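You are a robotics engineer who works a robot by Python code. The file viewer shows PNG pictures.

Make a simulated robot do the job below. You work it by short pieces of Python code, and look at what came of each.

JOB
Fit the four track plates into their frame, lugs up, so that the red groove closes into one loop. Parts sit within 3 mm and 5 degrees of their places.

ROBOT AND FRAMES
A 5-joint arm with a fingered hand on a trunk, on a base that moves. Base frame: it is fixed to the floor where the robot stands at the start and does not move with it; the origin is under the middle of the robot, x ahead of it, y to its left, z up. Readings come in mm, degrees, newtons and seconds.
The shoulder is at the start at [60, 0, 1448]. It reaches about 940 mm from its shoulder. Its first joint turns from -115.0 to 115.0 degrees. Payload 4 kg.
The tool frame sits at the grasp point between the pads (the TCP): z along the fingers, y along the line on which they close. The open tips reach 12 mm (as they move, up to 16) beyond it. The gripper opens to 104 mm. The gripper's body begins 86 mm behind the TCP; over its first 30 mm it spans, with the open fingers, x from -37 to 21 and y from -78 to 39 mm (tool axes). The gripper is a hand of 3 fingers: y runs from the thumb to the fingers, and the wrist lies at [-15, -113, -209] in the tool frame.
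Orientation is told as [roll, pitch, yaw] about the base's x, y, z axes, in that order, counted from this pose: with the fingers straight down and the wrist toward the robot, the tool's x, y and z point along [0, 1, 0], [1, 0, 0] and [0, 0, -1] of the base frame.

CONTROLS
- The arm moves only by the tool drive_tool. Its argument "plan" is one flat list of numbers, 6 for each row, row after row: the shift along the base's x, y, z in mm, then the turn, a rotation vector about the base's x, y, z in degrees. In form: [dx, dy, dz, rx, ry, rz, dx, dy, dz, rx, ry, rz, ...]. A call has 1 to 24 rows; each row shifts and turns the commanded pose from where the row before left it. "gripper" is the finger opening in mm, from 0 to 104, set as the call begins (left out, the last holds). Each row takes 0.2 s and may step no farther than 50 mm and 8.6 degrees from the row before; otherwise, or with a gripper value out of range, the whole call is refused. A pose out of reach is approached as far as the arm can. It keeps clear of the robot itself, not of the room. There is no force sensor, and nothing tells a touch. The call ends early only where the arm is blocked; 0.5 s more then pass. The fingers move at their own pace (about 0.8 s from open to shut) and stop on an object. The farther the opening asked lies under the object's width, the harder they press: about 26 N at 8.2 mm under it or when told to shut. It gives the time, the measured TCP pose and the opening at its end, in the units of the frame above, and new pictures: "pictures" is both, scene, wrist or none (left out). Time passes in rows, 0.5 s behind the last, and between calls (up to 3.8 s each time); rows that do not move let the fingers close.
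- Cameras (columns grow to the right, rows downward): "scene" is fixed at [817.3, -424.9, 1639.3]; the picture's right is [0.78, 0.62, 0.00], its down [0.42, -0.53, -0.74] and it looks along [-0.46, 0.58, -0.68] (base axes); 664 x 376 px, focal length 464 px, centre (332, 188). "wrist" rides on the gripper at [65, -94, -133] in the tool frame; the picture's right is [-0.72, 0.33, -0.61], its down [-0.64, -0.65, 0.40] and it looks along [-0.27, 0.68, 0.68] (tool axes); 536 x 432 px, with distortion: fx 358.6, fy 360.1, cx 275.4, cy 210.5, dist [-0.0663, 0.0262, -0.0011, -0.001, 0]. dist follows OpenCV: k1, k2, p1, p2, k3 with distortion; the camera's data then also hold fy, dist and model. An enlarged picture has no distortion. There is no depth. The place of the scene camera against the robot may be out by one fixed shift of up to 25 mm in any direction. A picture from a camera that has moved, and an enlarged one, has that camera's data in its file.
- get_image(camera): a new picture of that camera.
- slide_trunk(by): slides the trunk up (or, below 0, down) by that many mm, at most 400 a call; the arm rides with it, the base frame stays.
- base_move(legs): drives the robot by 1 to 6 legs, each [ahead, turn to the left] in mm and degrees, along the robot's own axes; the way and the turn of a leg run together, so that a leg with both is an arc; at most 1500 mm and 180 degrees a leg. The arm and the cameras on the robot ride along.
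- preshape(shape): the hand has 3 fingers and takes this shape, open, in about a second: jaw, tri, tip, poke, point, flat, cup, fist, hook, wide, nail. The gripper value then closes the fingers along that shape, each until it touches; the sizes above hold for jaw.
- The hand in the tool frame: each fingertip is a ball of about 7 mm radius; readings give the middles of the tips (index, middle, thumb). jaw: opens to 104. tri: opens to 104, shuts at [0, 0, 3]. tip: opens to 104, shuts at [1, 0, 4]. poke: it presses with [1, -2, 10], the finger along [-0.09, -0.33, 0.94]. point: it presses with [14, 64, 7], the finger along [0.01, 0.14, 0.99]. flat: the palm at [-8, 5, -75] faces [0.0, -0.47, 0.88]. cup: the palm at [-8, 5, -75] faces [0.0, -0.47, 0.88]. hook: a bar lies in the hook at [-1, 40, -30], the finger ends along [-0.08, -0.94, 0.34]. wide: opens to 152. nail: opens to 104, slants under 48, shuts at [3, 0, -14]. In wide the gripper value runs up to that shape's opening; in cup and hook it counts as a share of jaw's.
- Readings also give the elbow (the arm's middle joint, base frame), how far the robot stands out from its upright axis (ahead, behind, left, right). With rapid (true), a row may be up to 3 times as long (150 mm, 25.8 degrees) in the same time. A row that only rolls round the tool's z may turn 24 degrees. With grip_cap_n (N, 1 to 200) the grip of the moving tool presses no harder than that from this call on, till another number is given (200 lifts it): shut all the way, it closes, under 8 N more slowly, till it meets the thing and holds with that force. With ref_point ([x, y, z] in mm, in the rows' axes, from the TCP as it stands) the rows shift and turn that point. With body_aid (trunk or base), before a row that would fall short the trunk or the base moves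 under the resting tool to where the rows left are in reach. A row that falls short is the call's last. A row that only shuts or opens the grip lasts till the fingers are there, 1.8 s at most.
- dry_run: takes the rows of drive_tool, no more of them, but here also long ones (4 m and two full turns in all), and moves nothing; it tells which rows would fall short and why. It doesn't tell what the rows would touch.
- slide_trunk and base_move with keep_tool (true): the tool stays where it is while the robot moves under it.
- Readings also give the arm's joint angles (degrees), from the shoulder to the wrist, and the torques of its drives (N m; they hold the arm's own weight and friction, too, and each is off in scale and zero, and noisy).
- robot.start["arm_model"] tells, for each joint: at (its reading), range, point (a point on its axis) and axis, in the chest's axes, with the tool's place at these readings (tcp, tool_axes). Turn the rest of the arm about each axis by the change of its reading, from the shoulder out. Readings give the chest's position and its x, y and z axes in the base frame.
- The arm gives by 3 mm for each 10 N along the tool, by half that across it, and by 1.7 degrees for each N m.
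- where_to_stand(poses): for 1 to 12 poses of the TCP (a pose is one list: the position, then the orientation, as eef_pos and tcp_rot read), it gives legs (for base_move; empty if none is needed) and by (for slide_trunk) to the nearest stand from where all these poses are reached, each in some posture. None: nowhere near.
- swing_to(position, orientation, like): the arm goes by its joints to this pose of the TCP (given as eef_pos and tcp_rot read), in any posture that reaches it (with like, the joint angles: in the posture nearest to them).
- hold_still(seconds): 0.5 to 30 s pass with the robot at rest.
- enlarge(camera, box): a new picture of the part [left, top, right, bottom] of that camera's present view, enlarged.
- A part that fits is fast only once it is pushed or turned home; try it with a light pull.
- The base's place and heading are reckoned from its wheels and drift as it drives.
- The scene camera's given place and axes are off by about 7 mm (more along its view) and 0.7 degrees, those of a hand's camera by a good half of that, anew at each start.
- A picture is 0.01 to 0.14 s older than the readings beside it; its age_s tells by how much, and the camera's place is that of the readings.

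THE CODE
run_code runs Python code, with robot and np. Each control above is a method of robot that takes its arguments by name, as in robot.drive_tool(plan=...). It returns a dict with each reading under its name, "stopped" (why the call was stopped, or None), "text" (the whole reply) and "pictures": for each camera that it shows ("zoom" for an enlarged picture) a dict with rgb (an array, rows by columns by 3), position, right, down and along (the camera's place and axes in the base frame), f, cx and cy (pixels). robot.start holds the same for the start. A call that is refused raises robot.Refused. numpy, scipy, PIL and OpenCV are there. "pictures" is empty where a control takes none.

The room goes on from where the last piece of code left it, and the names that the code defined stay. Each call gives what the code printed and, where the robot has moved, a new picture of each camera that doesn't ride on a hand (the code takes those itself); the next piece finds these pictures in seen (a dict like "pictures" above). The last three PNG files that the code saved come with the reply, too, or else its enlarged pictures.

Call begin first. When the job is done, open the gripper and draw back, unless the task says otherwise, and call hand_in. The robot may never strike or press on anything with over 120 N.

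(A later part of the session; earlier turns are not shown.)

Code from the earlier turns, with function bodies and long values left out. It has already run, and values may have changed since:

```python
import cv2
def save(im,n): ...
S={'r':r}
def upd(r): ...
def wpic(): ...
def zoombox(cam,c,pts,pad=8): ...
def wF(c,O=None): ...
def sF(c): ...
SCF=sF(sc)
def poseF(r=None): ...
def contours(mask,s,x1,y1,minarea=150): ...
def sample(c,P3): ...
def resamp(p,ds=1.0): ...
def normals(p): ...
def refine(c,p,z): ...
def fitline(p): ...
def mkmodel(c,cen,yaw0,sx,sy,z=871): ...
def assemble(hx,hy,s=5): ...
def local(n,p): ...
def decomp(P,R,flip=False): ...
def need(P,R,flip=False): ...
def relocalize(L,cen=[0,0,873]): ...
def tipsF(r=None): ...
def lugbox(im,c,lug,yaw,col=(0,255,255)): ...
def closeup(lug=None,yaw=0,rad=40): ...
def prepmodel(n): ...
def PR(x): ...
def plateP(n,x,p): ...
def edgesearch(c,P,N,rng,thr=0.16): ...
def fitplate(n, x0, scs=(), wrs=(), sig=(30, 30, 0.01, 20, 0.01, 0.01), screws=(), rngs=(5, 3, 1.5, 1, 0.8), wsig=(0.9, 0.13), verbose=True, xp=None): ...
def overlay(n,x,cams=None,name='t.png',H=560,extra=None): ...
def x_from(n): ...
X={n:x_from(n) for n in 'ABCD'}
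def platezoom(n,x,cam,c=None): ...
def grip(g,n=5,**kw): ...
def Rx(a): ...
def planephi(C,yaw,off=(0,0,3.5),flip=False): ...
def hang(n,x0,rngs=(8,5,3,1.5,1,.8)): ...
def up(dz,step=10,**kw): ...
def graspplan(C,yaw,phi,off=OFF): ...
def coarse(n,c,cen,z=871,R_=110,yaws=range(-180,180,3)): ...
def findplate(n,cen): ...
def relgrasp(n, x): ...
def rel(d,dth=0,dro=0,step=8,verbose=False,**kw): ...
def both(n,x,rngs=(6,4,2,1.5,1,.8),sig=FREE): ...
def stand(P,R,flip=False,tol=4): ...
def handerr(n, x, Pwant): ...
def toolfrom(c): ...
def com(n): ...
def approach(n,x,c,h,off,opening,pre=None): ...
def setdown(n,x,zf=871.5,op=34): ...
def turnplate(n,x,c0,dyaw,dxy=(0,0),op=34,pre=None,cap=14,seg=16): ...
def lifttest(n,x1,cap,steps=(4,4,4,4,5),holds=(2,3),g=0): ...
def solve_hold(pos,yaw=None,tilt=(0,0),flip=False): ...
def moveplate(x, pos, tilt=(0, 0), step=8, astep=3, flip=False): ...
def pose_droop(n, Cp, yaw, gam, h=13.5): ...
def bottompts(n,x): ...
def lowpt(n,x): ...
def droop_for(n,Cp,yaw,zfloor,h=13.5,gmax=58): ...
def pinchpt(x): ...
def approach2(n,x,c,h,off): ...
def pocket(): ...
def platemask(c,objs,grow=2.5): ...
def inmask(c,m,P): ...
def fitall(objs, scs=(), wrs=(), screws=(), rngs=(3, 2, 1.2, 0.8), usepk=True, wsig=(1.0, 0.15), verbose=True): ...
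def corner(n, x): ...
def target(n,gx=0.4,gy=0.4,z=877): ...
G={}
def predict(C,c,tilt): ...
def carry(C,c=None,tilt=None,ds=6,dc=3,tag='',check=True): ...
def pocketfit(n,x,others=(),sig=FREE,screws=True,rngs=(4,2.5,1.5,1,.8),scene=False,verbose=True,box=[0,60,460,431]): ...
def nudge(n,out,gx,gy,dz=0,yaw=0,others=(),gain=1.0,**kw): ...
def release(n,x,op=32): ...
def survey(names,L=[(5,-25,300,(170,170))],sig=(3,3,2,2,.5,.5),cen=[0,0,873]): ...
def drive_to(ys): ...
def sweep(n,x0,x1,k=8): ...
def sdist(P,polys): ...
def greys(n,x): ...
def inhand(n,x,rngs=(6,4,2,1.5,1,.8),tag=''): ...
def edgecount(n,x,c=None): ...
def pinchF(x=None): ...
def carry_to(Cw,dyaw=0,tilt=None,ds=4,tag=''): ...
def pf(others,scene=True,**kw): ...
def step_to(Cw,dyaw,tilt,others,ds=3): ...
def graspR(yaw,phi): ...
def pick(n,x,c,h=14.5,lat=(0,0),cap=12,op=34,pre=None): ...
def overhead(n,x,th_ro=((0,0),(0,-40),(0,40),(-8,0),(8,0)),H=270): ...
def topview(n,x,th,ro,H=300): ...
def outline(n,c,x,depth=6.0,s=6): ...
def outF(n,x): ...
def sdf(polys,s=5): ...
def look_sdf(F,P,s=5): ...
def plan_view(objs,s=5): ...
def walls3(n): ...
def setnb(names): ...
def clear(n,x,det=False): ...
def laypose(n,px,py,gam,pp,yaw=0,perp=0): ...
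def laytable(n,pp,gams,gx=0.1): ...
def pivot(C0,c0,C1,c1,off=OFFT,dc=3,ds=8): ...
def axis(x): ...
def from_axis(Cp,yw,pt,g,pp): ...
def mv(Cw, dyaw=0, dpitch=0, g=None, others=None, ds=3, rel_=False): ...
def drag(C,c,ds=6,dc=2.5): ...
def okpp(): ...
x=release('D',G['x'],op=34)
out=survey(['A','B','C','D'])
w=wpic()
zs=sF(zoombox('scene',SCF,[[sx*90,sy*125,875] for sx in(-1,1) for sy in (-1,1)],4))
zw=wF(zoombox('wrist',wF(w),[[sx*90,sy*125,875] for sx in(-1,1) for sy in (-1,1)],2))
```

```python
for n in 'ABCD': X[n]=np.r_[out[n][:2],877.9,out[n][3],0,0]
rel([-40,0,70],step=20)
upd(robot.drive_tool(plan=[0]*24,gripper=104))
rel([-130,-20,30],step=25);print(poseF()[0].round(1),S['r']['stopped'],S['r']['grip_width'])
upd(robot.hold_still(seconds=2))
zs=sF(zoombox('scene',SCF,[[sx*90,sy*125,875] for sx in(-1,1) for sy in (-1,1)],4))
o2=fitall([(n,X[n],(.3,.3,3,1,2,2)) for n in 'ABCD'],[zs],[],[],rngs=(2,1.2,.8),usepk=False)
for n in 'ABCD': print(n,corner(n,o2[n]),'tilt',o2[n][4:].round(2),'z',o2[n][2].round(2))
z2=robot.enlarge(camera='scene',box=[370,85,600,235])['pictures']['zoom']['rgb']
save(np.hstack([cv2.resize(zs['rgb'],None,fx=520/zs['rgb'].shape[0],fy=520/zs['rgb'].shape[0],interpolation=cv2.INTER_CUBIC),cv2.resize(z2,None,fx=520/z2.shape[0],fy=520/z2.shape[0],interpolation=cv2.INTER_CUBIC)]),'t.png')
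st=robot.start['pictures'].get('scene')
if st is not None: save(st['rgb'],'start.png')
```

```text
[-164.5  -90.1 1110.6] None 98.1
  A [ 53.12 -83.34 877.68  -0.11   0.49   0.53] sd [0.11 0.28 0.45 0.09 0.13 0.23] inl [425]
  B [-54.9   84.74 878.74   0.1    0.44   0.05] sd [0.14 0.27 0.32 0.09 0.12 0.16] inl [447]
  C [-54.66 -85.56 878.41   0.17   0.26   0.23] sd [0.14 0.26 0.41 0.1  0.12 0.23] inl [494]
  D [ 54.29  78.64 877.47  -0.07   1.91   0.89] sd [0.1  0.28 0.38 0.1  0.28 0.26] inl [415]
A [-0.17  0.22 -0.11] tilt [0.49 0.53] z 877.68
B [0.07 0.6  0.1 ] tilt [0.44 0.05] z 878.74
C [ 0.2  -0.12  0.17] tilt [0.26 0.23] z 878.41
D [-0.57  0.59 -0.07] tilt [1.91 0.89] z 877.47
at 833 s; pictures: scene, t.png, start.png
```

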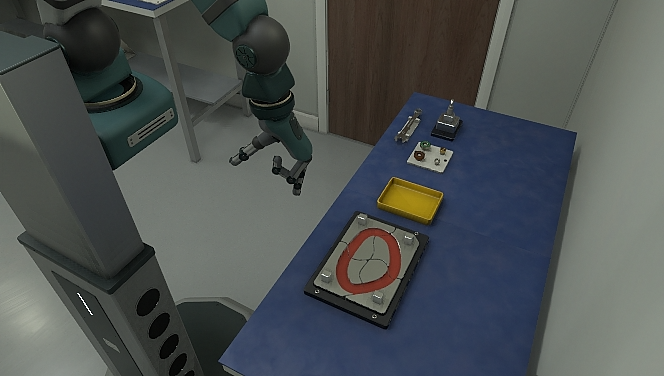

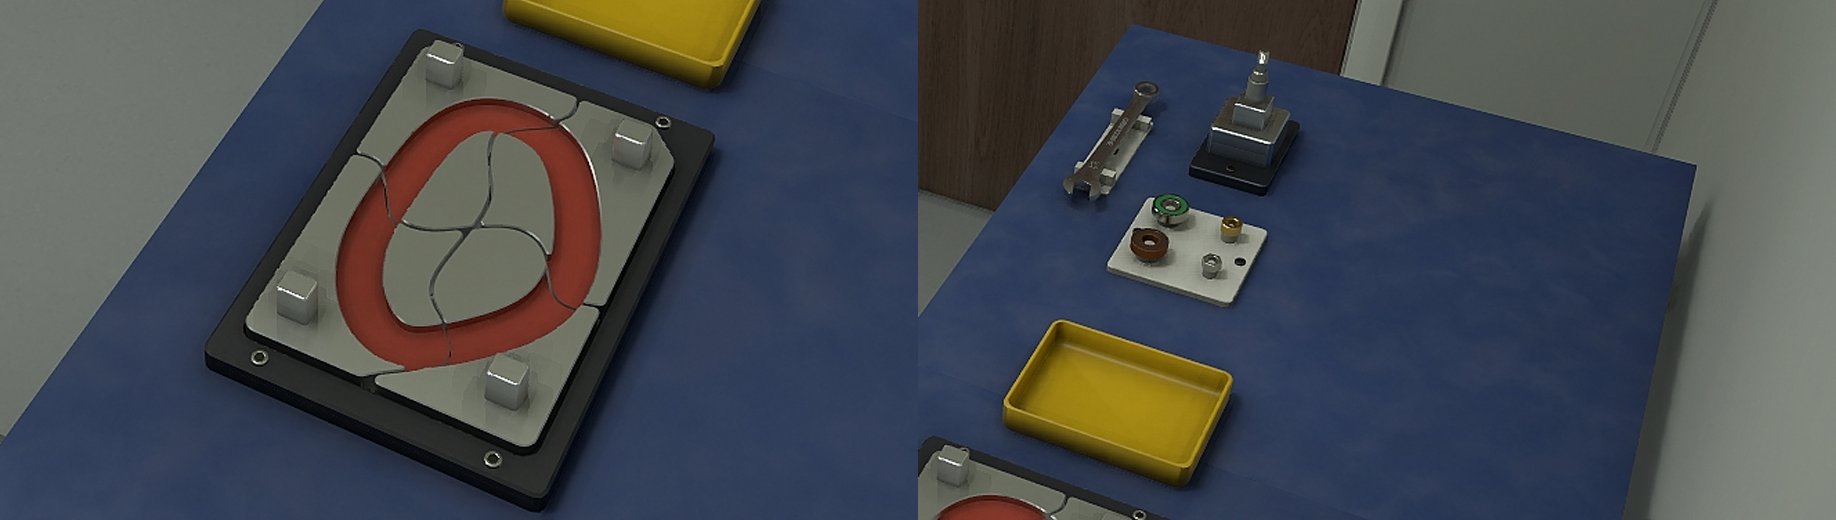

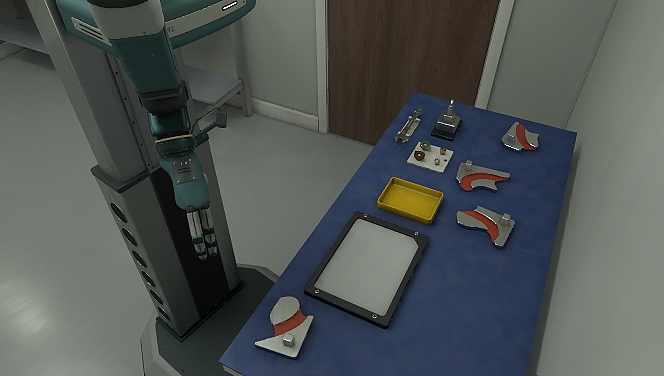

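Request:
hand_in()

```text
Handed in.
```

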